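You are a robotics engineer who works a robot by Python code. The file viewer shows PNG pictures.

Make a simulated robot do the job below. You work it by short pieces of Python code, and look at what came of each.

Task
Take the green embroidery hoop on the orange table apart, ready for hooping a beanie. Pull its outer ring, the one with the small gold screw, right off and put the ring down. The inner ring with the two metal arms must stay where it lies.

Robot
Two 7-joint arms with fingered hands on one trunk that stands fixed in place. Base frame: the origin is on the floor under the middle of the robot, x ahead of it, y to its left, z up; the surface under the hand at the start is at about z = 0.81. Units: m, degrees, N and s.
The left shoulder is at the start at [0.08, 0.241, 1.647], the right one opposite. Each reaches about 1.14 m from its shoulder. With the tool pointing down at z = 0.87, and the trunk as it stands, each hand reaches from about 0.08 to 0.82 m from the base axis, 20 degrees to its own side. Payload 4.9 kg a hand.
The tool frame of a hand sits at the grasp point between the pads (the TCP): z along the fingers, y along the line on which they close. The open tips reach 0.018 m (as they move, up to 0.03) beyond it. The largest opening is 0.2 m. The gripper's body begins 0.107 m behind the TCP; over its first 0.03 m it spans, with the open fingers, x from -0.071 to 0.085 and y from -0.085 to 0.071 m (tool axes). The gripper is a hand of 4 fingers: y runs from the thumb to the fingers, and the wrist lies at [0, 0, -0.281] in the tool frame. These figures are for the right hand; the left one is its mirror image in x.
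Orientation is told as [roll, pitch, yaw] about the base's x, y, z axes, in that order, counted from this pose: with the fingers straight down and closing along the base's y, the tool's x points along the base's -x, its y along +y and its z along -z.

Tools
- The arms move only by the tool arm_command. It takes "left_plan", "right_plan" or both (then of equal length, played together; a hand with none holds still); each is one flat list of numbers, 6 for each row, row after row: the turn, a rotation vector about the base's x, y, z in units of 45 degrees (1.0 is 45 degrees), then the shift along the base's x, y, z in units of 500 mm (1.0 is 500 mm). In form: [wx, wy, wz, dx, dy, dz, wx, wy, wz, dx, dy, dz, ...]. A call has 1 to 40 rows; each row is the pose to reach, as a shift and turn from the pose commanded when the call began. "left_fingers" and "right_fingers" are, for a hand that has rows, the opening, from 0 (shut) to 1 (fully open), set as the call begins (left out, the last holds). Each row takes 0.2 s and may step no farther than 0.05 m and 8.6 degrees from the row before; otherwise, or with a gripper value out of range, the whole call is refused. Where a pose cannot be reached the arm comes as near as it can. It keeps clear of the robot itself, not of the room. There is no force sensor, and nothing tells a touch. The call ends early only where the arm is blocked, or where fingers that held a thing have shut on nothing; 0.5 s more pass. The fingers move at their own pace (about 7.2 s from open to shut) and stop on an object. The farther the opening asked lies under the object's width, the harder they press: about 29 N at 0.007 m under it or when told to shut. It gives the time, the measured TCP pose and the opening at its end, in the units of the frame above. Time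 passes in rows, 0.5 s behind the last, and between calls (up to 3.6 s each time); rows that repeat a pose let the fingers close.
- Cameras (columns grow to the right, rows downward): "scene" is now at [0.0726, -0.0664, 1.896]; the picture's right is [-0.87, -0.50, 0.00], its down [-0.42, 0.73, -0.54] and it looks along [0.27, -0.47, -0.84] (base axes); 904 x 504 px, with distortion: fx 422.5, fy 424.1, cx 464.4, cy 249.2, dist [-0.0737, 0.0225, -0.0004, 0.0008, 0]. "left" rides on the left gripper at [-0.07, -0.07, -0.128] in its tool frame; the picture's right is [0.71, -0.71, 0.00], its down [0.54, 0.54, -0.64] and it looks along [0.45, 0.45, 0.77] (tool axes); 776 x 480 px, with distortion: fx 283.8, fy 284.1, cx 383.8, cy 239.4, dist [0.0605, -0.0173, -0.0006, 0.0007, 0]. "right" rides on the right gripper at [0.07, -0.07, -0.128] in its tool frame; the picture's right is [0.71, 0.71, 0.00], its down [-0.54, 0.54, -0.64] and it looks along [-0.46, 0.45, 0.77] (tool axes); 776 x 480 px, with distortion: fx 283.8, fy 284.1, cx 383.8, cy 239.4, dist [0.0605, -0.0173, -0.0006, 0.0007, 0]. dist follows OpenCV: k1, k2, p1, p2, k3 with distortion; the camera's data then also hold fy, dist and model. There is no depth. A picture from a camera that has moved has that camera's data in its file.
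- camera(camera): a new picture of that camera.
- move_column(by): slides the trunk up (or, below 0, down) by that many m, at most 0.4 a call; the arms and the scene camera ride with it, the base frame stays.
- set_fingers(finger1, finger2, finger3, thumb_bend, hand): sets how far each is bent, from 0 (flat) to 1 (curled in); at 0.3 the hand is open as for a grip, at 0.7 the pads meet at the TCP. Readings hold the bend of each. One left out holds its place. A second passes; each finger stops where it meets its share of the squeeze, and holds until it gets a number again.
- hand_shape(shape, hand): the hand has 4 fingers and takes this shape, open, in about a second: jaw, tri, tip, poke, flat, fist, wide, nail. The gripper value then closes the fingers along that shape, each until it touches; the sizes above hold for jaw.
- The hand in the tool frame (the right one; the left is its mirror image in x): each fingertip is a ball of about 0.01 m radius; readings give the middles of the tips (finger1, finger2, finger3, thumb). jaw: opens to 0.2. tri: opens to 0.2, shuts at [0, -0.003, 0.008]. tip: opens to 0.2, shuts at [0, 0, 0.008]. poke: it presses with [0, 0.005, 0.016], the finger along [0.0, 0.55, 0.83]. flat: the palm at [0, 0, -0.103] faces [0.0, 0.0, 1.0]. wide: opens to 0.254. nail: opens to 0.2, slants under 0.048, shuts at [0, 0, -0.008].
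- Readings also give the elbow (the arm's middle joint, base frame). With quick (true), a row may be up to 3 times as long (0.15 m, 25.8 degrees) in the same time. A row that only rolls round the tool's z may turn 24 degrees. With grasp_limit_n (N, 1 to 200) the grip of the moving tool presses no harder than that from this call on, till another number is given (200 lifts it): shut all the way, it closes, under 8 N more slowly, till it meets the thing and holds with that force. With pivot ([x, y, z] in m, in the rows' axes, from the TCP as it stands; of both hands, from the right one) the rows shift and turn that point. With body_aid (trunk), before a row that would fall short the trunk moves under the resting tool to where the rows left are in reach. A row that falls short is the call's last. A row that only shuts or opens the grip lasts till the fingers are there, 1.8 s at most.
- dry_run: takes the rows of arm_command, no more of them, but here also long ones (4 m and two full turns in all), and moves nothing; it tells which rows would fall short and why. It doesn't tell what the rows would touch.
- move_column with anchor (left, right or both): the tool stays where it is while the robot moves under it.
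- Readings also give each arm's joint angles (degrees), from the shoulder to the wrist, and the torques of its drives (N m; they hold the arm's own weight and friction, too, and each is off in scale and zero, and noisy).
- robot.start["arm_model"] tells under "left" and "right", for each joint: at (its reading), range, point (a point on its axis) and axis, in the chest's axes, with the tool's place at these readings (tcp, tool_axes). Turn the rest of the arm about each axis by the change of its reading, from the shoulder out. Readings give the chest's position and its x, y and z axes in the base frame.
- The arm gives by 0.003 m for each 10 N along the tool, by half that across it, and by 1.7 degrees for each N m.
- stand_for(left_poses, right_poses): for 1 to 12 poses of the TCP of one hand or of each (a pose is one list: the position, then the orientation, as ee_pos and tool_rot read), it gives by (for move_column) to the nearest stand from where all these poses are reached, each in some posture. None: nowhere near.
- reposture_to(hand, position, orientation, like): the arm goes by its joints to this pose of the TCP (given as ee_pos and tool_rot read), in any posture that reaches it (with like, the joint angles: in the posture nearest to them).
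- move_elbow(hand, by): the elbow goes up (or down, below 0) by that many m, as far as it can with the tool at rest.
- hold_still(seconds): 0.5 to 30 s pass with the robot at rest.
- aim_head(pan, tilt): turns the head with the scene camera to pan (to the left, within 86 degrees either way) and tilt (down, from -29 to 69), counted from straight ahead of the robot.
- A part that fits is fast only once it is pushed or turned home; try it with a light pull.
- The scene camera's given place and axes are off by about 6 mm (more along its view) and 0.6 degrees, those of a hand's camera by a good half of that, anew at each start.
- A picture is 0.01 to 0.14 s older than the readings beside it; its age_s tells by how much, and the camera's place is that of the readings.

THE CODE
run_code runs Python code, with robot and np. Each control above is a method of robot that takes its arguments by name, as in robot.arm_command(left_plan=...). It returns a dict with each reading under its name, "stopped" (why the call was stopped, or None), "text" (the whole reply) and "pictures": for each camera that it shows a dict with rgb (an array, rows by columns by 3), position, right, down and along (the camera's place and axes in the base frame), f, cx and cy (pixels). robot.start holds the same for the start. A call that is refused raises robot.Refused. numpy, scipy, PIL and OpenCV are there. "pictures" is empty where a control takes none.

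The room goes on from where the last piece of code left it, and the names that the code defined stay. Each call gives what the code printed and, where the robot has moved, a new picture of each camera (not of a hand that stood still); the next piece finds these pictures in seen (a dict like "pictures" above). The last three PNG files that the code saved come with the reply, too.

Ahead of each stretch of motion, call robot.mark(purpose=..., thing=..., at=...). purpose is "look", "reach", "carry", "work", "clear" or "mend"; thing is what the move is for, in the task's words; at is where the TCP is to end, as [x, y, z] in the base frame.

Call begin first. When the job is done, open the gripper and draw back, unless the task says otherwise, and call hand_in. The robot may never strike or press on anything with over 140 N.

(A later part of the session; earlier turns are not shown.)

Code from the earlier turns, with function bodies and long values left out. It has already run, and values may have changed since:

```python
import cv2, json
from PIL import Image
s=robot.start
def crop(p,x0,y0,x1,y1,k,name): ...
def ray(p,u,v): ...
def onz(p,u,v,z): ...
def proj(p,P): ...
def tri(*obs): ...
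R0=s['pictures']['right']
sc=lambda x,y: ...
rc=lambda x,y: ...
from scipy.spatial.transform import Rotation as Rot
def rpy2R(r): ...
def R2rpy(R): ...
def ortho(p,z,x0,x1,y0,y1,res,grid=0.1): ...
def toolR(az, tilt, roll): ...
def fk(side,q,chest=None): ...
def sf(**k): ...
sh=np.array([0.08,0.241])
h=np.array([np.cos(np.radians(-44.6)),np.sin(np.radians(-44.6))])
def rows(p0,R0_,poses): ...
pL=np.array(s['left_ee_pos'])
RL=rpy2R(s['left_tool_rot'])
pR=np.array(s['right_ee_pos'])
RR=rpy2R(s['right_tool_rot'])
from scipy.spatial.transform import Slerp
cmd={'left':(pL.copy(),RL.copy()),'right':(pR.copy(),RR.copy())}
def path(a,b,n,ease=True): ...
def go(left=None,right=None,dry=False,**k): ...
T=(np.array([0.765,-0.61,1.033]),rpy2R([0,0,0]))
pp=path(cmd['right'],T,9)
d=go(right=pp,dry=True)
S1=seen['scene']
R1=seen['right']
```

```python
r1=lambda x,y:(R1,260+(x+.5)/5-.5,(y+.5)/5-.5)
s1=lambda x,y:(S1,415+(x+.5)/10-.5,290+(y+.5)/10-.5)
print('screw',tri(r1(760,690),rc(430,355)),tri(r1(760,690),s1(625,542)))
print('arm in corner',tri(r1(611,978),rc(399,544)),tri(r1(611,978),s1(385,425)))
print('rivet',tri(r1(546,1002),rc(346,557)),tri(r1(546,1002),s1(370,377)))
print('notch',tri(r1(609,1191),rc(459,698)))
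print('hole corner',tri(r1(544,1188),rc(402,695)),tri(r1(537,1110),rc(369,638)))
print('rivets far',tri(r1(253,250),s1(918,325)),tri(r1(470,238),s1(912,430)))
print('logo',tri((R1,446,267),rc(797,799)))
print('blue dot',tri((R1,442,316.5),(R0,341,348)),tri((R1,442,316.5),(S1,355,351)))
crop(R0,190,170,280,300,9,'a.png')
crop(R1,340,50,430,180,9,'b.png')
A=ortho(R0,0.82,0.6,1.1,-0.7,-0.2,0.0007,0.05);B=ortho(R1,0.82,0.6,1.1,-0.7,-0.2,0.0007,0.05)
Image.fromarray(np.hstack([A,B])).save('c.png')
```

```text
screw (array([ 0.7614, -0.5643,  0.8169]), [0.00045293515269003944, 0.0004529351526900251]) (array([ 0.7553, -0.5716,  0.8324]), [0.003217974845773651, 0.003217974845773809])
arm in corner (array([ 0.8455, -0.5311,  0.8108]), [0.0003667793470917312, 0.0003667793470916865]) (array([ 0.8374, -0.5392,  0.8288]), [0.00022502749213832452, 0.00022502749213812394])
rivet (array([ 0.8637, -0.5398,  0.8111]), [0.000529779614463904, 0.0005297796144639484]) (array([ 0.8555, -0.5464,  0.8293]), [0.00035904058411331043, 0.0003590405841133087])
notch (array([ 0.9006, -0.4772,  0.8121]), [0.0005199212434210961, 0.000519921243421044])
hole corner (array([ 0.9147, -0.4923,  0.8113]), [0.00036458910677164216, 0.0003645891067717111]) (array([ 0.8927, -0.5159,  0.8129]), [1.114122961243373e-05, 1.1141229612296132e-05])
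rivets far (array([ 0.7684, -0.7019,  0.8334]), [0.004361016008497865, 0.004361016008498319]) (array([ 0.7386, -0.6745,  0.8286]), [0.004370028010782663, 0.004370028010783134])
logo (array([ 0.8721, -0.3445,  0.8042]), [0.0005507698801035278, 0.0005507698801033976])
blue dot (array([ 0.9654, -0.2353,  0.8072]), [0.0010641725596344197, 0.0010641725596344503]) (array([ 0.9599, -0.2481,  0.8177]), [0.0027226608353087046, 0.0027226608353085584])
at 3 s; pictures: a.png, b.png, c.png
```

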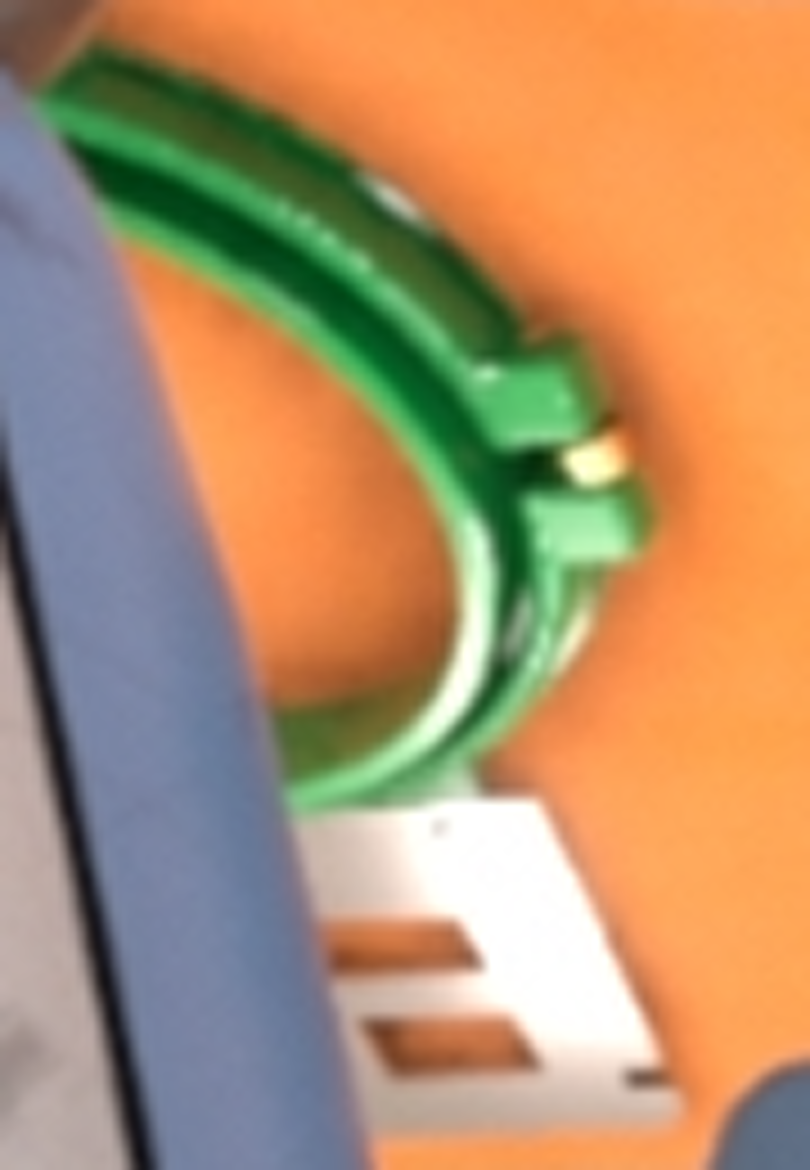

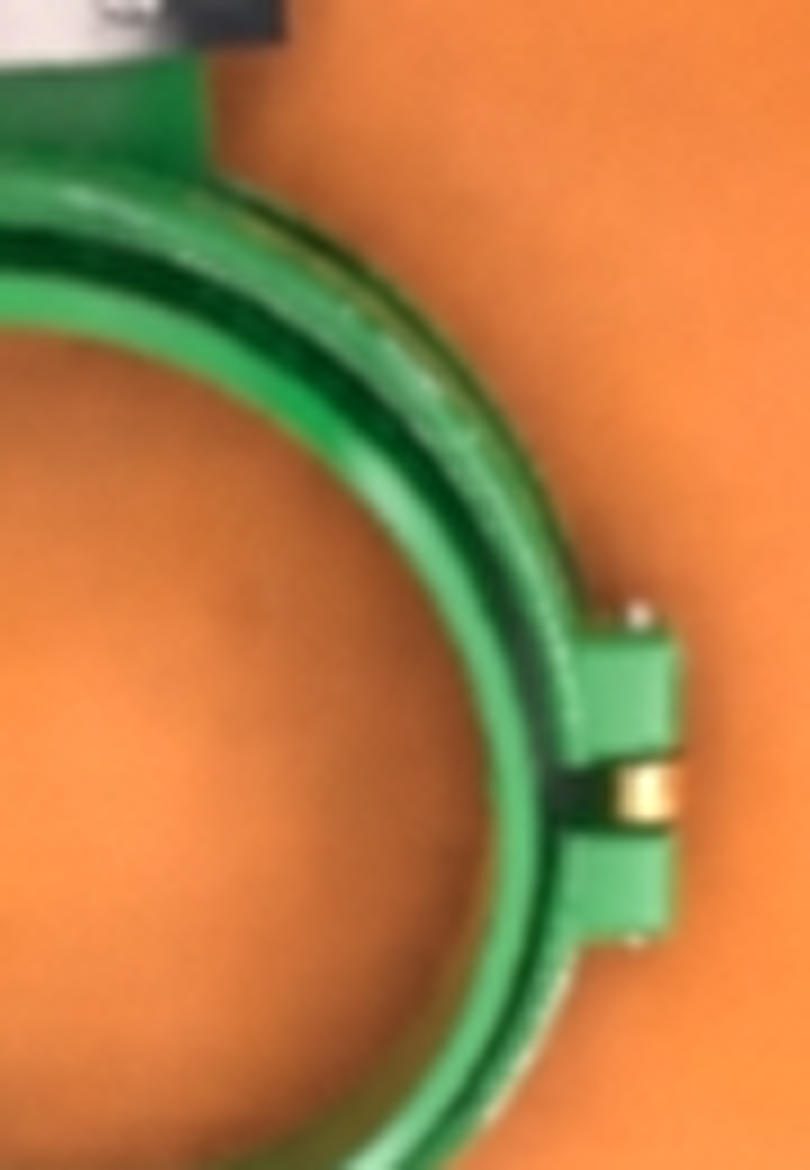

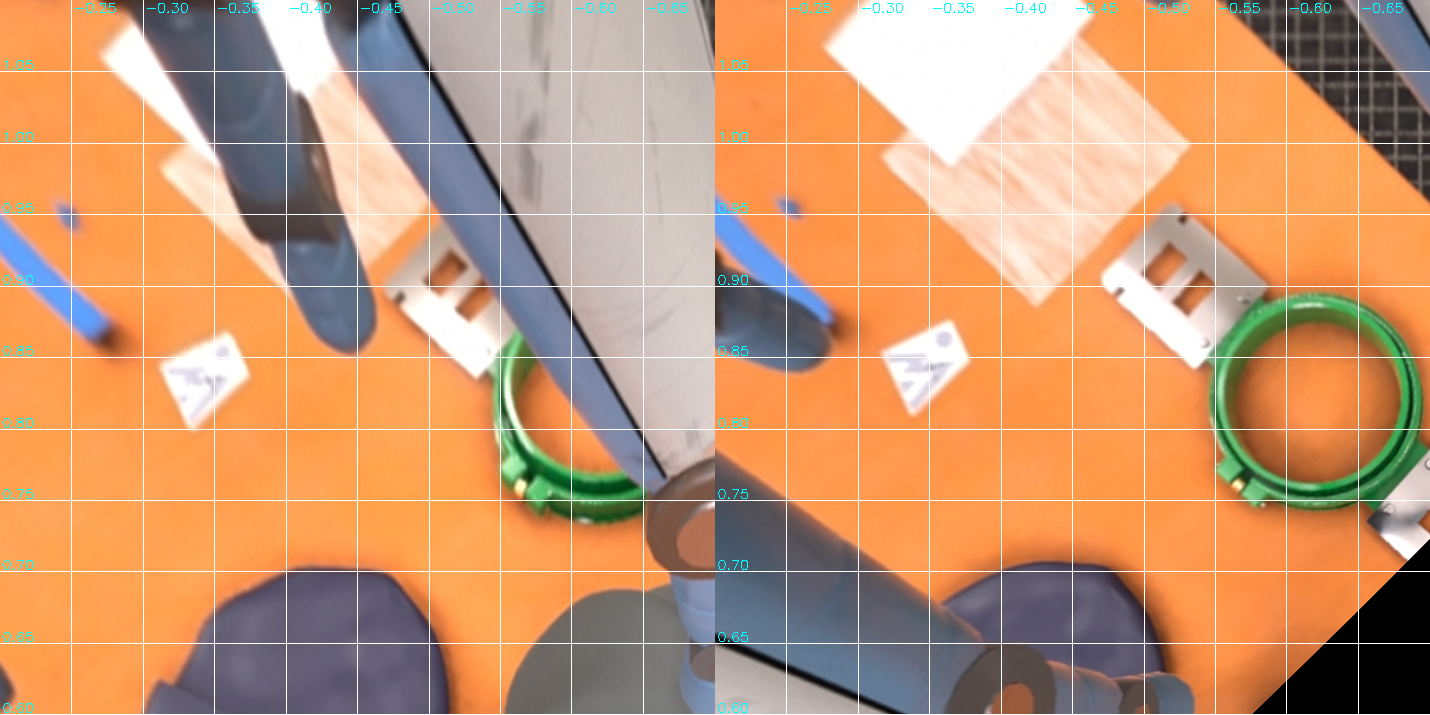

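```python
RLp=toolR(-43.5,70,-135)
T=(np.array([0.735,-0.375,1.07]),RLp)
pp=path(cmd['left'],T,15)
d=go(left=pp,dry=True);print(d)
if 'every row' in d:
    robot.mark(purpose='reach',thing='metal arm of the inner ring',at=[0.89,-0.51,0.855])
    r=robot.hand_shape(shape='flat',hand='left');print(r['left_fingertips'],r['left_bend'])
    r=go(left=pp);print(r['text'])
```

```text
every row is in reach
left fingertips at the last pose, as now bent (base frame): [[0.812, -0.34, 1.141], [0.774, -0.303, 0.995], [0.667, -0.416, 0.995], [0.705, -0.453, 1.141]]
[[-0.0345, 0.0055, 0.0189], [0.0016, 0.0344, 0.0187], [0.0344, 0.0048, 0.0191], [0.0, 0.0243, -0.0071]] [0.57, 0.57, 0.57, 0.77]
t: 8.6
left_ee_pos: [0.7333, -0.373, 1.0716]
left_tool_rot: [-62.5, -41.7, 27.5]
left_opening: 0.1953
left_shape: flat
left_bend: [0.58, 0.56, 0.57, 0.78]
left_fingertips: [[-0.0315, 0.0052, 0.0183], [0.0016, 0.0344, 0.0187], [0.0319, 0.0045, 0.0196], [0.0, 0.0257, -0.0088]]
left_joint angles: [-41.5, 24.3, -2.8, 59.5, -0.7, -13.6, 136.8]
left_joint torques: [0.2, 32.39, 0.79, 15.06, 0.01, 2.1, 0.08]
left_elbow: [0.2459, 0.0937, 1.2571]
right_ee_pos: [0.7661, -0.6099, 1.0313]
right_tool_rot: [-0.1, -0.1, 0.1]
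right_opening: 0.1997
right_shape: jaw
right_bend: [0.3, 0.3, 0.3, 0.3]
right_fingertips: [[0.109, 0.0004, 0.008], [-0.0001, 0.1091, 0.0084], [-0.1089, -0.0001, 0.0081], [0.0008, -0.1099, 0.0079]]
right_joint angles: [29.5, 48.3, -3.7, 38.8, 2.7, -86.8, -117.2]
right_joint torques: [-0.27, 26.51, 1.4, 15.17, 0.04, 0.13, 0.15]
right_elbow: [0.3947, -0.4171, 1.3809]
left joints allow a turn about the tool's z of: [360.0, -180.0]
trunk travel left (down, up): [-0.665, 0.175]
chest position: [0.007, -0.0046, 1.646]
chest axes: [[1.0, 0.0, -0.0045], [0.0, 1.0, 0.0027], [0.0045, -0.0027, 1.0]]
head pan, tilt: [-36.0, 40.0]
at 9 s; pictures: scene, left
```

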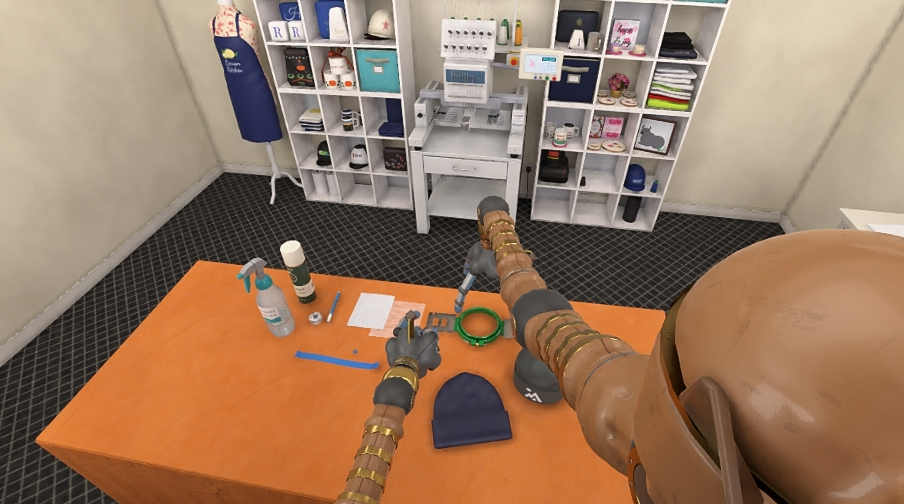

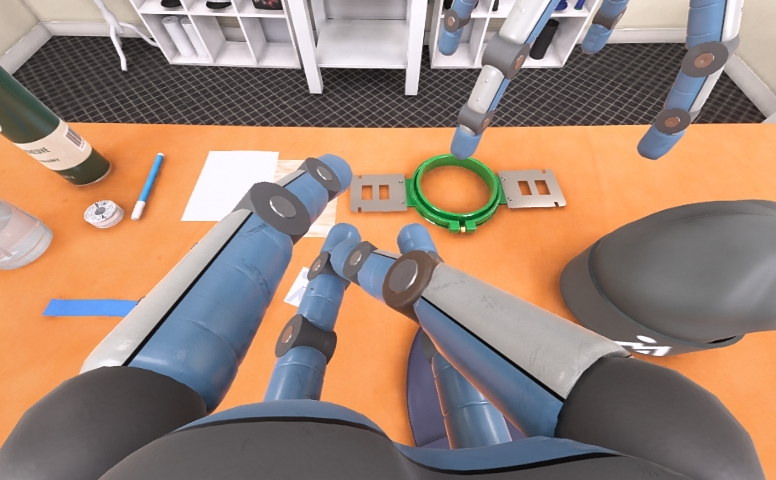

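```python
L2=seen['left'];S2=seen['scene'];rd2=r
crop(L2,340,140,580,250,6,'a.png')
def toolcam(p,side):
    q=dict(p);sg=1 if side=='right' else -1
    rd=s;P=s['pictures'][side];Rt=rpy2R(rd[side+'_tool_rot']);t=np.array(rd[side+'_ee_pos'])
    q['position']=Rt.T@(P['position']-t)
    for k in('right','down','along'):q[k]=Rt.T@P[k]
    return q
Lt=toolcam(L2,'left');Rt_=toolcam(R1,'right')
print({k:Lt[k] for k in('position','right','down','along')});print({k:Rt_[k] for k in('position','right','down','along')})
def onplane(p,u,v,ax,val):
    o,d=ray(p,u,v);return o+d*(val-o[ax])/d[ax]
for w in (0.009,0.012):
  print('w',w)
  print(' L f2 mid',onplane(Lt,288,337,0,-w),'dist',onplane(Lt,316,265,0,-w))
  print(' L f1 mid',onplane(Lt,283,207,1,-w+.003),'dist',onplane(Lt,323,170,1,-w+.004))
  print(' R thumb mid',onplane(Rt_,160,137,0,w),'dist',onplane(Rt_,180,65,0,w))
  print(' R f1 mid',onplane(Rt_,606,137,1,-w),'dist',onplane(Rt_,582,67,1,-w))
def overlay(p,circles,box,k,name,pts=()):
    x0,y0,x1,y1=box
    im=cv2.resize(p['rgb'][y0:y1,x0:x1],None,fx=k,fy=k,interpolation=cv2.INTER_CUBIC).copy()
    for P,col in circles:
        uv=(proj(p,P)-[x0,y0]+.5)*k-.5
        for a in uv: cv2.circle(im,(int(round(a[0])),int(round(a[1]))),1,col,-1)
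    if name: Image.fromarray(im).save(name)
    return im
def ball(p,c,r,n=60):
    c=np.array(c);d=c-p['position'];L=np.linalg.norm(d);d/=L
    u=np.cross(d,[0.3,0.5,0.8]);u/=np.linalg.norm(u);v=np.cross(d,u);t=np.linspace(0,2*np.pi,n)
    return c-d*r*r/L+r*np.sqrt(1-r*r/L/L)*(np.outer(np.cos(t),u)+np.outer(np.sin(t),v))
overlay(Lt,[(ball(Lt,c,0.01),(255,255,0)) for c in rd2['left_fingertips']],(240,130,480,380),4,'b.png')
overlay(Rt_,[(ball(Rt_,c,0.01),(255,255,0)) for c in rd2['right_fingertips']],(130,10,640,340),3,'c.png');
```

```text
{'position': array([-0.0717, -0.0681, -0.1272]), 'right': array([ 0.7085, -0.7057, -0.0002]), 'down': array([ 0.5397,  0.5421, -0.644 ]), 'along': array([0.4545, 0.4562, 0.765 ])}
{'position': array([ 0.0694, -0.0691, -0.1266]), 'right': array([0.7069, 0.7073, 0.0007]), 'down': array([-0.5411,  0.5413, -0.6435]), 'along': array([-0.4555,  0.4546,  0.7655])}
w 0.009
 L f2 mid [-0.009   0.0687 -0.0419] dist [-0.009   0.0581  0.0054]
 L f1 mid [-0.0578 -0.006  -0.0463] dist [-0.0487 -0.005  -0.0047]
 R thumb mid [ 0.009  -0.0896 -0.0525] dist [ 0.009  -0.1034 -0.0159]
 R f1 mid [ 0.0895 -0.009  -0.0524] dist [ 0.1022 -0.009  -0.0148]
w 0.012
 L f2 mid [-0.012   0.0621 -0.046 ] dist [-0.012   0.052  -0.0009]
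 L f1 mid [-0.0585 -0.009  -0.0502] dist [-0.0498 -0.008  -0.0106]
 R thumb mid [ 0.012  -0.0886 -0.0562] dist [ 0.012  -0.1017 -0.0214]
 R f1 mid [ 0.0885 -0.012  -0.0561] dist [ 0.1006 -0.012  -0.0204]
at 9 s; pictures: a.png, b.png, c.png
```

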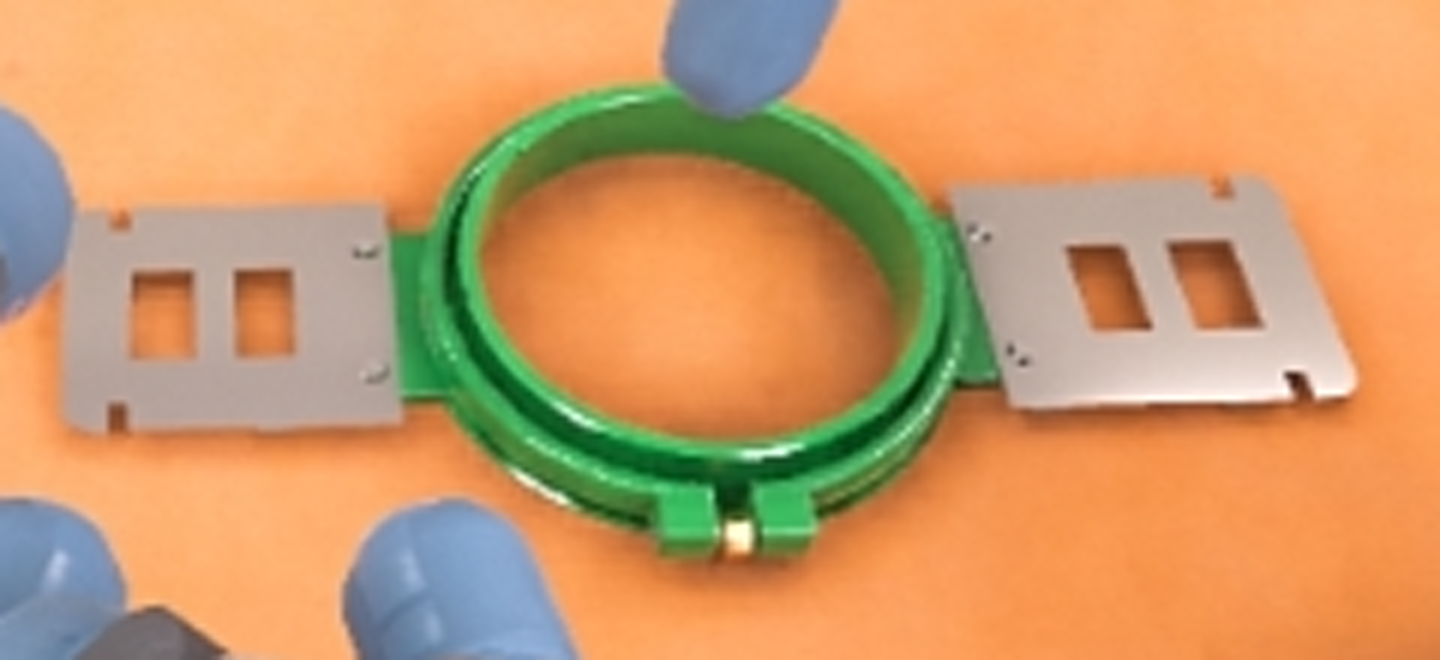

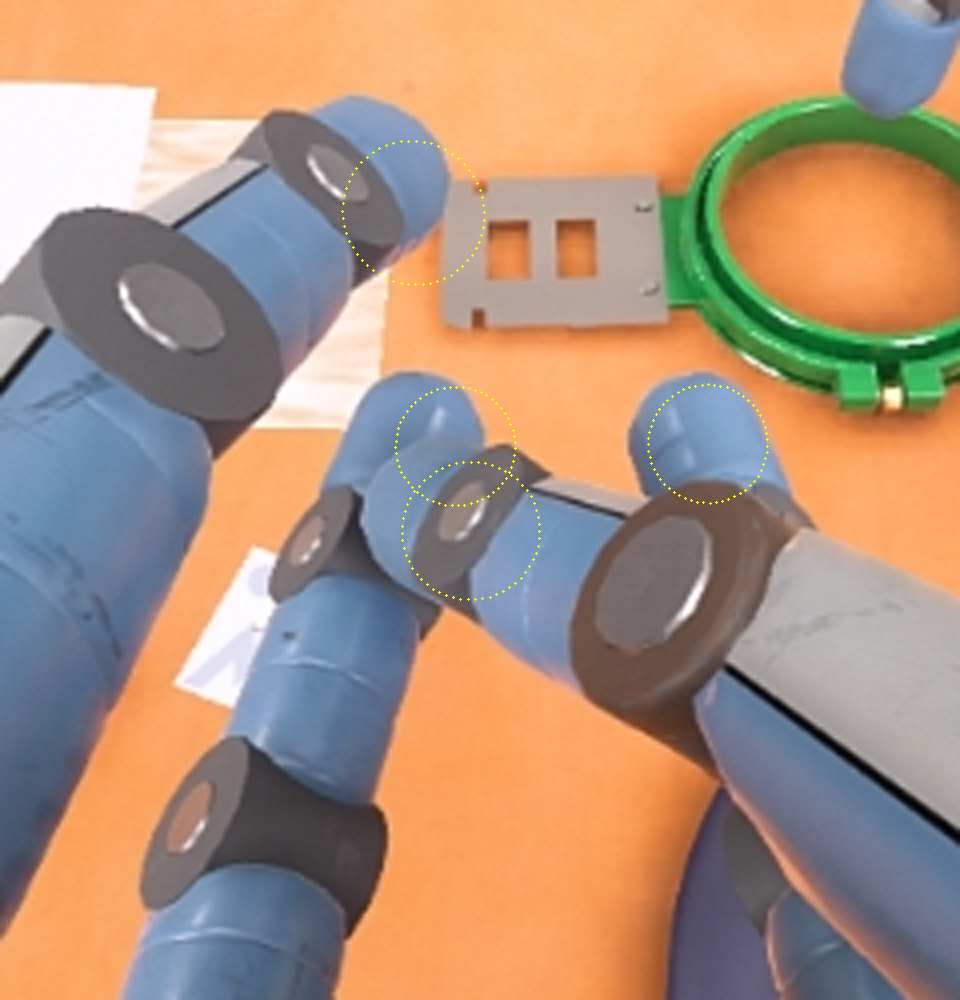

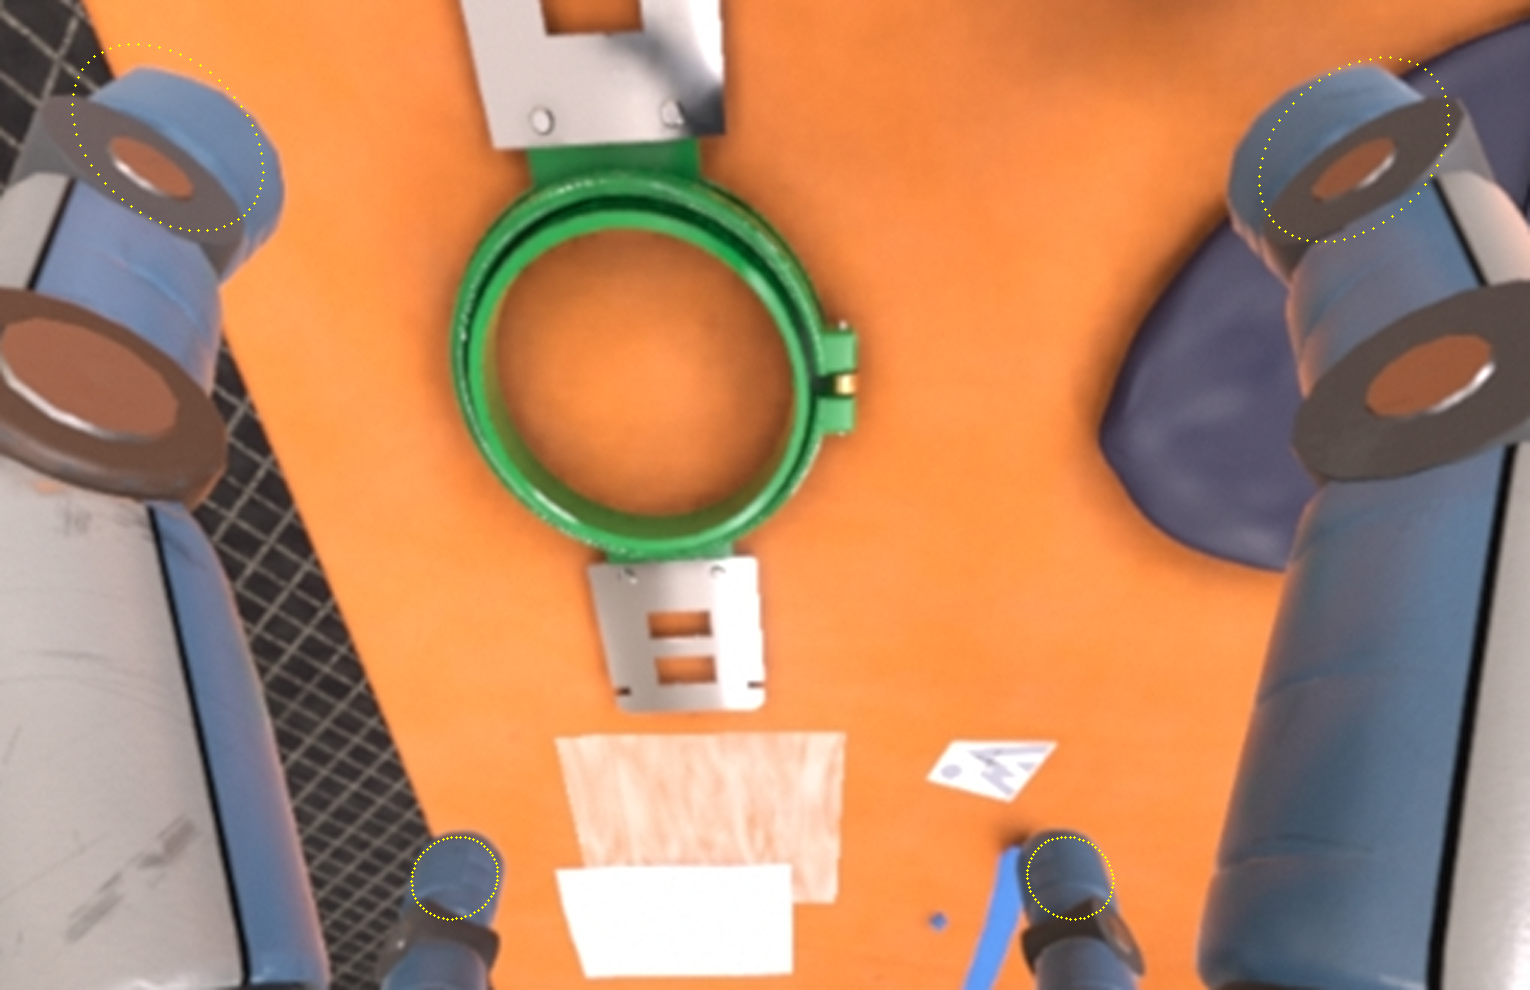

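```python
robot.mark(purpose='reach',thing='outer ring of the green embroidery hoop',at=[0.818,-0.617,0.836])
r=robot.move_column(by=-0.28,anchor='both');print(r['text'])
l2=lambda x,y:(L2,340+(x+.5)/6-.5,140+(y+.5)/6-.5)
print('screw',tri(r1(760,690),l2(738,538)))
for n,a,b in [('rivA near',r1(546,1002),l2(374,372)),('rivA far',r1(398,1009),l2(366,249)),('rivB near',r1(470,238),l2(1017,354)),('rivB far',r1(253,250),l2(978,232))]:
    print(n,tri(a,b),onz(*a,0.813),onz(*b,0.813))
```

```text
t: 12.3
left_ee_pos: [0.734, -0.3724, 1.0713]
left_tool_rot: [-62.5, -41.7, 27.5]
left_opening: 0.1953
left_shape: flat
left_bend: [0.58, 0.56, 0.57, 0.78]
left_fingertips: [[-0.0315, 0.0052, 0.0183], [0.0016, 0.0344, 0.0187], [0.0319, 0.0045, 0.0196], [0.0, 0.0257, -0.0088]]
left_joint angles: [-39.5, 25.6, -5.0, 87.0, 0.2, -42.3, 136.9]
left_joint torques: [0.57, 32.43, 1.16, 14.95, 0.16, 2.2, 0.04]
left_elbow: [0.2569, 0.0912, 1.052]
right_ee_pos: [0.7657, -0.6089, 1.0335]
right_tool_rot: [-0.1, -0.1, 0.1]
right_opening: 0.1997
right_shape: jaw
right_bend: [0.3, 0.3, 0.3, 0.3]
right_fingertips: [[0.109, 0.0004, 0.008], [-0.0001, 0.1091, 0.0084], [-0.1089, -0.0001, 0.0081], [0.0008, -0.1099, 0.0079]]
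right_joint angles: [29.7, 51.5, -3.1, 62.3, 2.5, -113.4, -116.9]
right_joint torques: [0.31, 26.62, 1.88, 15.55, 0.04, 0.2, -0.01]
right_elbow: [0.4062, -0.4254, 1.1892]
right hand out of reach, approached as far as the arm can: row 1
trunk travel left (down, up): [-0.455, 0.385]
chest position: [0.0069, -0.0043, 1.4376]
chest axes: [[1.0, 0.0, -0.0047], [0.0, 1.0, 0.0028], [0.0047, -0.0028, 1.0]]
head pan, tilt: [-36.0, 40.0]
screw (array([ 0.7597, -0.5668,  0.823 ]), [0.0003191206354276867, 0.0003191206354276207])
rivA near (array([ 0.8649, -0.5403,  0.8152]), [0.0026462887389247544, 0.002646288738924833]) [ 0.863 -0.54   0.813] [ 0.8689 -0.5422  0.813 ]
rivA far (array([ 0.8961, -0.569 ,  0.8176]), [0.00360740510769984, 0.0036074051076998835]) [ 0.8946 -0.5681  0.813 ] [ 0.903  -0.5731  0.813 ]
rivB near (array([ 0.7441, -0.6717,  0.8206]), [0.0007600716993587721, 0.0007600716993587588]) [ 0.7444 -0.6716  0.813 ] [ 0.7463 -0.6788  0.813 ]
rivB far (array([ 0.7766, -0.7002,  0.8214]), [0.0016846224651844552, 0.0016846224651843218]) [ 0.7769 -0.7008  0.813 ] [ 0.7807 -0.709   0.813 ]
at 12 s; pictures: scene
```

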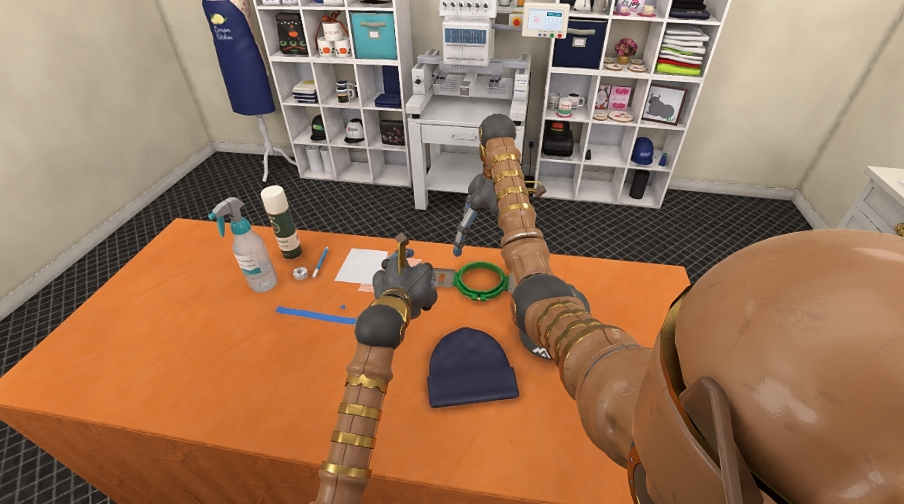

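```python
from scipy.optimize import least_squares
rd3=r;S3=seen['scene']
def ik(side,P,R,chest,q0,q3=None):
    def f(q):
        p,Rr,pts=fk(side,q,chest)
        return np.r_[(p-P)*1000,Rot.from_matrix(Rr@R.T).as_rotvec(degrees=True)*5,(q[2]-(q0[2] if q3 is None else q3))*0.5]
    o=least_squares(f,np.array(q0,float));return o.x,np.linalg.norm(o.fun[:3]),fk(side,o.x,chest)[2][3]
qR=rd3['right_joint angles'];qL=rd3['left_joint angles']
for cz in (1.18,1.14,1.10):
    ch=[0.005,-0.003,cz]
    for z in (0.835,0.87,0.90):
        for q3 in (-3,-45):
            q,e,el=ik('right',np.array([0.818,-0.617,z]),rpy2R([0,0,8]),ch,qR,q3);print(cz,z,q.round(1),round(e,1),el)
    for tilt in (62,66,70):
        R=toolR(-43,tilt,-135);tip=np.array([0.08+1.105*np.cos(np.radians(43)),0.241-1.105*np.sin(np.radians(43)),0.823])
        P=tip-R@np.array([0.017,0.0195,0.019])
        q,e,el=ik('left',P,R,ch,qL);print('  L',cz,tilt,q.round(1),round(e,1),el,P)
```

```text
1.18 0.835 [  28.    65.    -3.    42.8    2.9 -107.8 -123.9] 0.0 [ 0.4539 -0.4381  1.0289]
1.18 0.835 [  41.4   70.6  -45.    42.8   43.  -102.1 -109.9] 0.0 [ 0.4227 -0.5045  1.059 ]
1.18 0.87 [  28.1   67.    -3.    43.8    3.  -110.7 -123.8] 0.0 [ 0.4582 -0.4405  1.0434]
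1.18 0.87 [  41.7   72.7  -45.    43.7   44.2 -104.6 -109.3] 0.0 [ 0.4246 -0.509   1.0753]
1.18 0.9 [  28.1   69.    -3.    44.     3.  -112.9 -123.8] 0.0 [ 0.462  -0.4426  1.0581]
1.18 0.9 [  41.7   74.8  -45.    44.    45.4 -106.5 -108.9] 0.0 [ 0.4269 -0.5117  1.0909]
  L 1.18 62 [-42.6  71.8  -5.   11.    3.4 -20.3 136.6] 9.7 [ 0.3992 -0.0583  1.0796] [ 0.8835 -0.5107  0.8547]
  L 1.18 66 [-42.6  70.6  -5.   11.    2.8 -15.4 137.1] 3.9 [ 0.3976 -0.0568  1.0704] [ 0.8819 -0.5092  0.8543]
  L 1.18 70 [-42.5  67.6  -5.   14.4   1.5 -12.  138.4] 0.0 [ 0.3938 -0.0518  1.0481] [ 0.8803 -0.5077  0.8538]
1.14 0.835 [  28.1   67.3   -3.    43.8    3.  -111.1 -123.8] 0.0 [ 0.4588 -0.4409  1.0058]
1.14 0.835 [  41.7   73.   -45.    43.8   44.4 -104.9 -109.2] 0.0 [ 0.4249 -0.5095  1.0378]
1.14 0.87 [  28.1   69.7   -3.    44.     3.1 -113.6 -123.8] 0.0 [ 0.4634 -0.4433  1.0235]
1.14 0.87 [  41.7   75.5  -45.    44.    45.8 -107.2 -108.8] 0.0 [ 0.4277 -0.5124  1.0565]
1.14 0.9 [  28.    71.9   -3.    43.5    3.2 -115.4 -123.7] 0.0 [ 0.4672 -0.4453  1.0408]
1.14 0.9 [  41.6   77.8  -45.    43.5   46.9 -108.8 -108.6] 0.0 [ 0.4306 -0.5136  1.0742]
  L 1.14 62 [-42.6  74.5  -5.   11.    3.6 -23.3 136.4] 2.2 [ 0.4023 -0.0612  1.0602] [ 0.8835 -0.5107  0.8547]
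  L 1.14 66 [-42.1  67.4  -5.   23.2   2.3 -24.5 137.5] 0.0 [ 0.3952 -0.0494  1.0064] [ 0.8819 -0.5092  0.8543]
  L 1.14 70 [-41.9  63.4  -5.   28.6   1.3 -22.  138.3] 0.0 [ 0.3887 -0.0413  0.9769] [ 0.8803 -0.5077  0.8538]
1.1 0.835 [  28.1   70.    -3.    43.9    3.1 -113.9 -123.8] 0.0 [ 0.464  -0.4436  0.9862]
1.1 0.835 [  41.7   75.9  -45.    43.9   46.  -107.4 -108.8] 0.0 [ 0.4282 -0.5127  1.0194]
1.1 0.87 [  28.    72.8   -3.    43.3    3.2 -116.  -123.7] 0.0 [ 0.4684 -0.4459  1.0071]
1.1 0.87 [  41.5   78.6  -45.    43.3   47.3 -109.3 -108.6] 0.0 [ 0.4316 -0.5138  1.0405]
1.1 0.9 [  28.    75.4   -3.    42.1    3.3 -117.4 -123.7] 0.0 [ 0.4718 -0.4475  1.0272]
1.1 0.9 [  41.2   81.1  -45.    42.1   48.3 -110.7 -108.7] 0.0 [ 0.4348 -0.5131  1.0602]
  L 1.1 62 [-42.2  72.   -5.   21.8   3.1 -31.7 136.9] 0.0 [ 0.4018 -0.0561  1.001 ] [ 0.8835 -0.5107  0.8547]
  L 1.1 66 [-41.8  66.7  -5.   30.1   2.2 -30.7 137.6] 0.0 [ 0.3954 -0.0468  0.9613] [ 0.8819 -0.5092  0.8543]
  L 1.1 70 [-41.6  63.2  -5.   34.6   1.5 -27.7 138.2] 0.0 [ 0.3894 -0.0396  0.9354] [ 0.8803 -0.5077  0.8538]
at 12 s; pictures: none, as the robot has not moved
```

```python
C=np.array([0.8195,-0.620]);az=np.radians(48);av=np.array([np.cos(az),np.sin(az)]);nv=np.array([np.sin(az),-np.cos(az)])
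def H(a,n,z): return np.r_[C+a*av+n*nv,z]
RLp=toolR(-43.5,66,-135);tipL=np.array([0.017,0.0195,0.019])
TL=(H(0.142,-0.105,0.935)-RLp@tipL,RLp)
TR=(np.r_[C,0.95],rpy2R([0,0,12]))
pl=path(cmd['left'],TL,8);pr=path(cmd['right'],TR,8)
d=go(left=pl,right=pr,dry=True);print(d)
if 'every row' in d:
    r=go(left=pl,right=pr,right_fingers=0.87);print(r['text'])
```

```text
every row is in reach
left fingertips at the last pose, as now bent (base frame): [[0.865, -0.436, 0.977], [0.85, -0.427, 0.937], [0.821, -0.458, 0.936], [0.83, -0.414, 0.954]]
right fingertips at the last pose, as now bent (base frame): [[0.712, -0.64, 0.943], [0.795, -0.511, 0.943], [0.925, -0.595, 0.943], [0.841, -0.725, 0.943]]
t: 15.0
left_ee_pos: [0.8291, -0.4389, 0.9684]
left_tool_rot: [-58.1, -40.0, 24.4]
left_opening: 0.1953
left_shape: flat
left_bend: [0.58, 0.56, 0.57, 0.78]
left_fingertips: [[-0.0315, 0.0052, 0.0183], [0.0016, 0.0344, 0.0187], [0.0319, 0.0045, 0.0196], [0.0, 0.0257, -0.0088]]
left_joint angles: [-39.9, 43.5, -4.6, 44.5, 4.3, -21.4, 133.8]
left_joint torques: [-0.08, 40.83, 1.14, 15.56, 0.13, 2.02, 0.06]
left_elbow: [0.3369, 0.0219, 1.1436]
right_ee_pos: [0.8182, -0.6181, 0.9529]
right_tool_rot: [0.1, 0.1, 12.0]
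right_opening: 0.1704
right_shape: jaw
right_bend: [0.35, 0.35, 0.35, 0.36]
right_fingertips: [[0.0957, 0.0001, 0.0088], [-0.0004, 0.0961, 0.0081], [-0.0958, -0.0006, 0.0077], [0.0, -0.0971, 0.0077]]
right_joint angles: [28.6, 59.7, -5.5, 34.9, 4.8, -94.1, -127.5]
right_joint torques: [-0.3, 29.73, 1.96, 14.7, 0.02, 0.3, 0.01]
right_elbow: [0.438, -0.4329, 1.2484]
left joints allow a turn about the tool's z of: [360.0, -180.0]
right joints allow a turn about the tool's z of: [310.0, -50.0]
trunk travel left (down, up): [-0.455, 0.385]
chest position: [0.008, -0.0038, 1.437]
chest axes: [[1.0, 0.0, -0.0052], [0.0, 1.0, 0.0031], [0.0052, -0.0031, 1.0]]
head pan, tilt: [-36.0, 40.0]
at 15 s; pictures: scene, right, left
```

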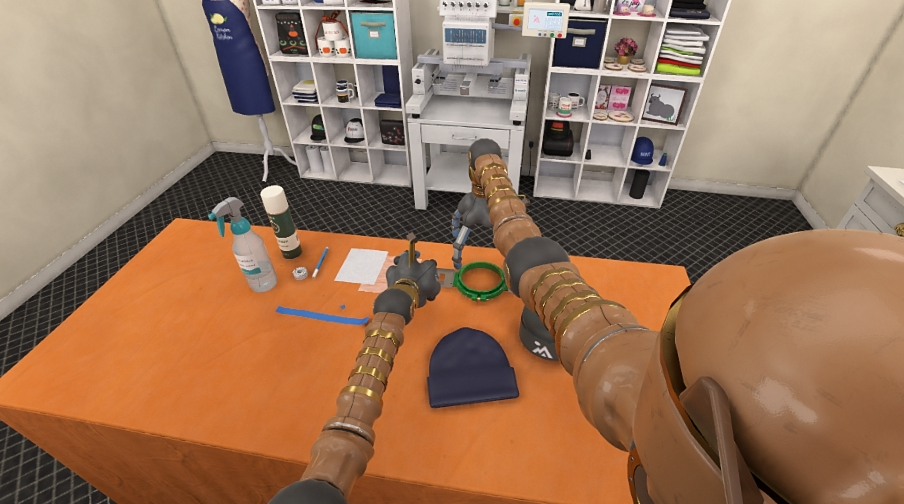

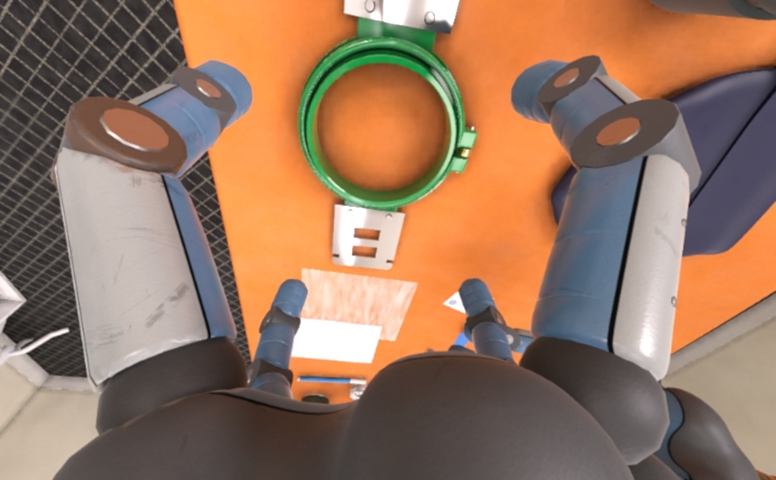

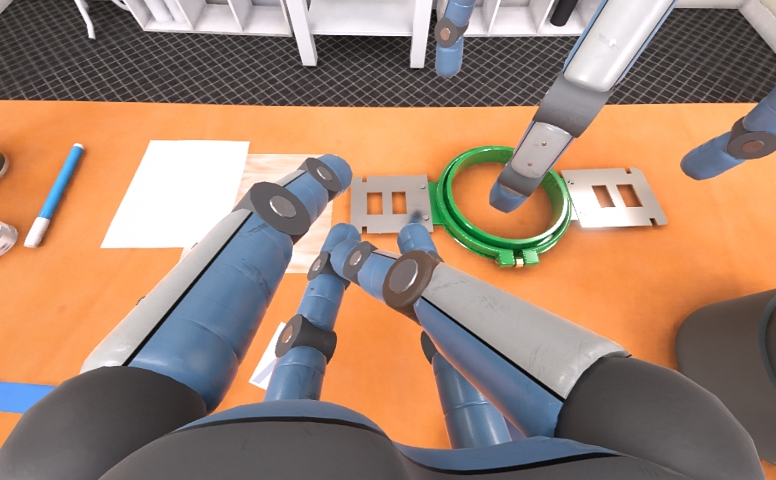

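```python
R4=seen['right'];L4=seen['left'];S4=seen['scene'];rd4=r
crop(R4,285,0,495,280,5,'a.png')
crop(L4,340,130,680,280,5,'b.png')
for w in (0.012,):
  print(' R thumb mid',onplane(Rt_,135,130,0,w),'dist',onplane(Rt_,208,89,0,w))
  print(' R f1 mid',onplane(Rt_,618,131,1,-w),'dist',onplane(Rt_,567,78,1,-w))
```

```text
R thumb mid [ 0.012  -0.0922 -0.059 ] dist [ 0.012  -0.0928 -0.0223]
 R f1 mid [ 0.0907 -0.012  -0.0566] dist [ 0.0963 -0.012  -0.0199]
at 15 s; pictures: a.png, b.png
```

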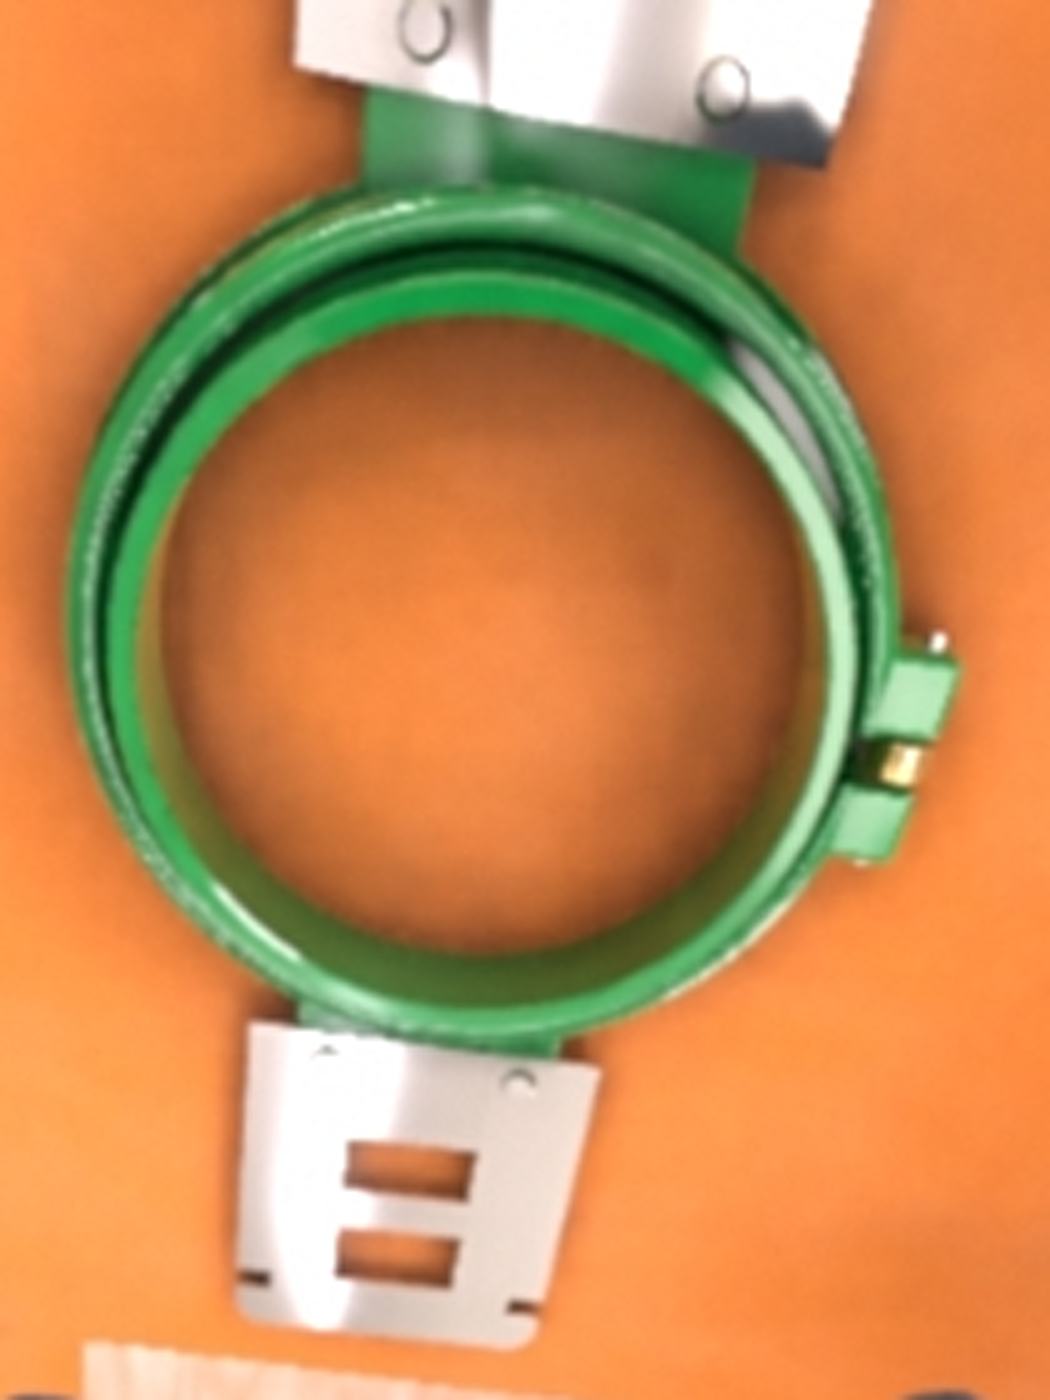

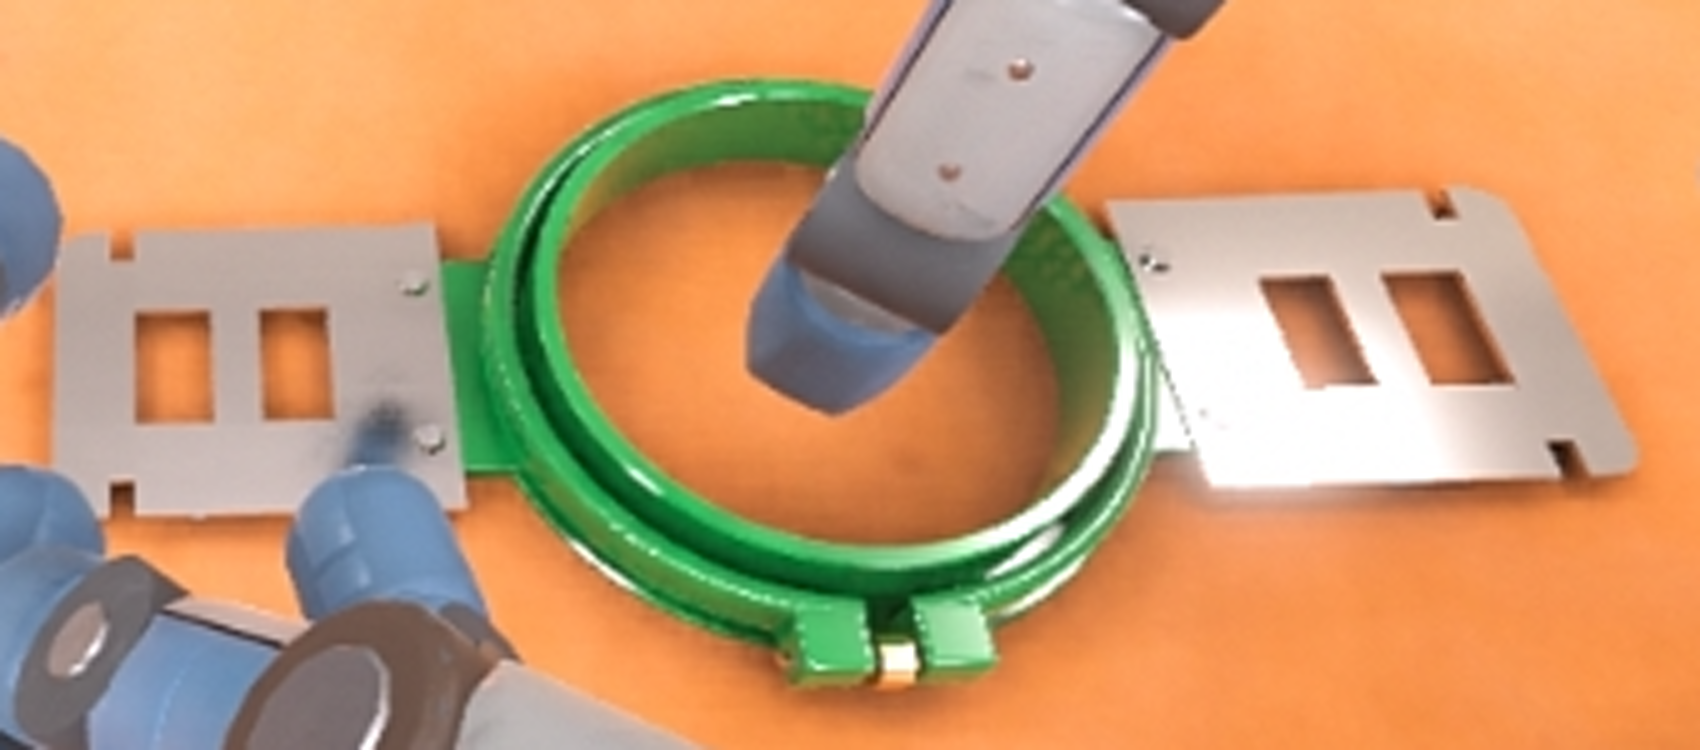

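```python
r4=lambda x,y:(R4,285+(x+.5)/5-.5,(y+.5)/5-.5)
l4=lambda x,y:(L4,340+(x+.5)/5-.5,130+(y+.5)/5-.5)
F={
'p_Ain_n':[rc(399,544),r1(611,978),l2(404,425),r4(601,1068),l4(467,508)],
'p_Ain_f':[r1(331,991),l2(386,204),r4(249,1021),l4(433,222)],
'rivAn':[r1(546,1002),l2(374,372),r4(519,1083),l4(430,437)],
'rivAf':[r1(398,1009),l2(366,249),r4(326,1057),l4(413,283)],
'p_h1if':[r1(429,1071),l2(292,268),r4(348,1140),l4(328,308)],
'p_h1in':[r1(533,1067),l2(296,356),r4(476,1152),l4(335,419),rc(354,609)],
'p_h1of':[r1(434,1113),l2(234,269),r4(344,1188),l4(259,309)],
'p_h1on':[r1(537,1110),l2(236,357),r4(468,1202),l4(262,420),rc(369,638)],
'p_h2if':[r1(441,1145),l2(193,270),r4(338,1228),l4(210,311)],
'p_h2in':[r1(541,1142),l2(194,358),r4(459,1239),l4(213,422)],
'p_h2of':[r1(447,1191),l2(132,271),r4(335,1277),l4(135,312)],
'p_h2on':[r1(544,1188),l2(132,359),r4(450,1289),l4(136,423),rc(402,695)],
'p_Bin_f':[r1(173,298),l2(949,186),r4(295,66),l4(1105,201)],
'p_Bin_n':[r1(560,272),l2(1012,407),r4(827,170),l4(1208,486)],
'p_Bhf':[r1(261,109),l2(1066,246),l4(1260,279)],
'p_Bhn':[r1(423,102),l2(1097,330),l4(1303,387)],
'screw':[rc(430,355),r1(760,690),l2(738,538),r4(900,765),l4(897,663)],
't_pink':[(R1,315.5,255.5),r4(85,1342)],
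't_w1':[(L2,279,152),(L4,249,141),(R1,315,299.5)],
't_w2':[(L2,210,151),(L4,150,140),(R1,324.5,335)],
't_w3':[(L2,181,220),(L4,101,247),(R1,394,334),(R4,373.5,362)],
't_logo':[(R1,446.5,266.7),rc(797,799)],
't_dot':[(R1,442,316.5),(R0,341,348)],
}
PICS=[(R0,0),(R1,0),(R4,0),(L2,1),(L4,1)]
def adj(p,e):
    q=dict(p);M=np.stack([p['right'],p['down'],p['along']],1)
    q['position']=p['position']+M@e[:3]/1000
    M2=M@Rot.from_rotvec(np.radians(e[3:])).as_matrix()
    q['right'],q['down'],q['along']=M2.T
    return q
def BA(F,PICS,extra=None):
    names=list(F);X0=np.array([tri(*F[n])[0] for n in names]);npic=len(PICS)
    def un(x): return x[:12].reshape(2,6),x[12:12+6*npic].reshape(npic,6),x[12+6*npic:14+6*npic],X0+x[14+6*npic:].reshape(-1,3)/1000
    def f(x):
        E,D,Z,X=un(x);res=[(E/[2.5,2.5,3.5,.3,.3,.3]).ravel(),(D/[.5,.5,.5,.07,.07,.07]).ravel()]
        for i,(p,c) in enumerate(PICS):
            q=adj(p,E[c]+D[i]);ob=[(j,o[1],o[2]) for j,n in enumerate(names) for o in F[n] if o[0] is p]
            ob=np.array(ob);res.append(((proj(q,X[ob[:,0].astype(int)])-ob[:,1:])/0.4).ravel())
        res.append([((X[j,2]-0.81)*1000-Z[0])/0.3 for j,n in enumerate(names) if n.startswith('p_')])
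        res.append([((X[j,2]-0.81)*1000-Z[1])/0.7 for j,n in enumerate(names) if n.startswith('t_')])
        if extra: res.append(extra(E))
        return np.concatenate(res)
    o=least_squares(f,np.zeros(14+6*npic+X0.size),loss='soft_l1');E,D,Z,X=un(o.x)
    sd=np.sqrt(np.diag(np.linalg.inv(o.jac.T@o.jac)))
    print('cost',o.cost,'n',len(o.fun)-len(o.x));print('E',E,'sd',sd[:12]);print('plate,table z',0.81+Z/1000,sd[12+6*npic:14+6*npic])
    return E,D,dict(zip(names,X))
E,D,X=BA(F,PICS)
for n in X:print(n,X[n])
print('centre',np.mean([X[k] for k in('p_Ain_n','p_Ain_f','p_Bin_n','p_Bin_f')],0))
```

```text
cost 46.998951602743944 n 123
E [[ 0.5215  1.5577 -4.6931  0.0702  0.1291  0.157 ]
 [-0.7573  0.5437 10.8699 -0.4004  0.2782  0.1055]] sd [2.1031 2.6768 4.2666 0.1868 0.1887 0.1915 2.164  2.1101 4.2571 0.2471
 0.183  0.1702]
plate,table z [0.8128 0.8082] [4.1329 4.4189]
p_Ain_n [ 0.8445 -0.5315  0.8128]
p_Ain_f [ 0.9042 -0.5854  0.8128]
rivAn [ 0.8627 -0.5388  0.8131]
rivAf [ 0.8955 -0.5683  0.8126]
p_h1if [ 0.905  -0.5475  0.813 ]
p_h1in [ 0.882  -0.5268  0.8129]
p_h1of [ 0.916  -0.5356  0.8128]
p_h1on [ 0.8931 -0.5146  0.8127]
p_h2if [ 0.9241 -0.5265  0.8129]
p_h2in [ 0.901  -0.5056  0.8128]
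p_h2of [ 0.9361 -0.5132  0.8129]
p_h2on [ 0.9131 -0.4925  0.8128]
p_Bin_f [ 0.7935 -0.7086  0.8129]
p_Bin_n [ 0.7338 -0.6552  0.8127]
p_Bhf [ 0.7559 -0.7136  0.8129]
p_Bhn [ 0.7332 -0.6926  0.8129]
screw [ 0.7585 -0.5647  0.8199]
t_pink [ 1.0103 -0.5269  0.808 ]
t_w1 [ 1.1055 -0.4563  0.8082]
t_w2 [ 1.1919 -0.3649  0.8079]
t_w3 [ 1.08   -0.2596  0.8085]
t_logo [ 0.8688 -0.3453  0.808 ]
t_dot [ 0.9655 -0.2333  0.8082]
centre [ 0.819  -0.6202  0.8128]
at 15 s; pictures: none, as the robot has not moved
```

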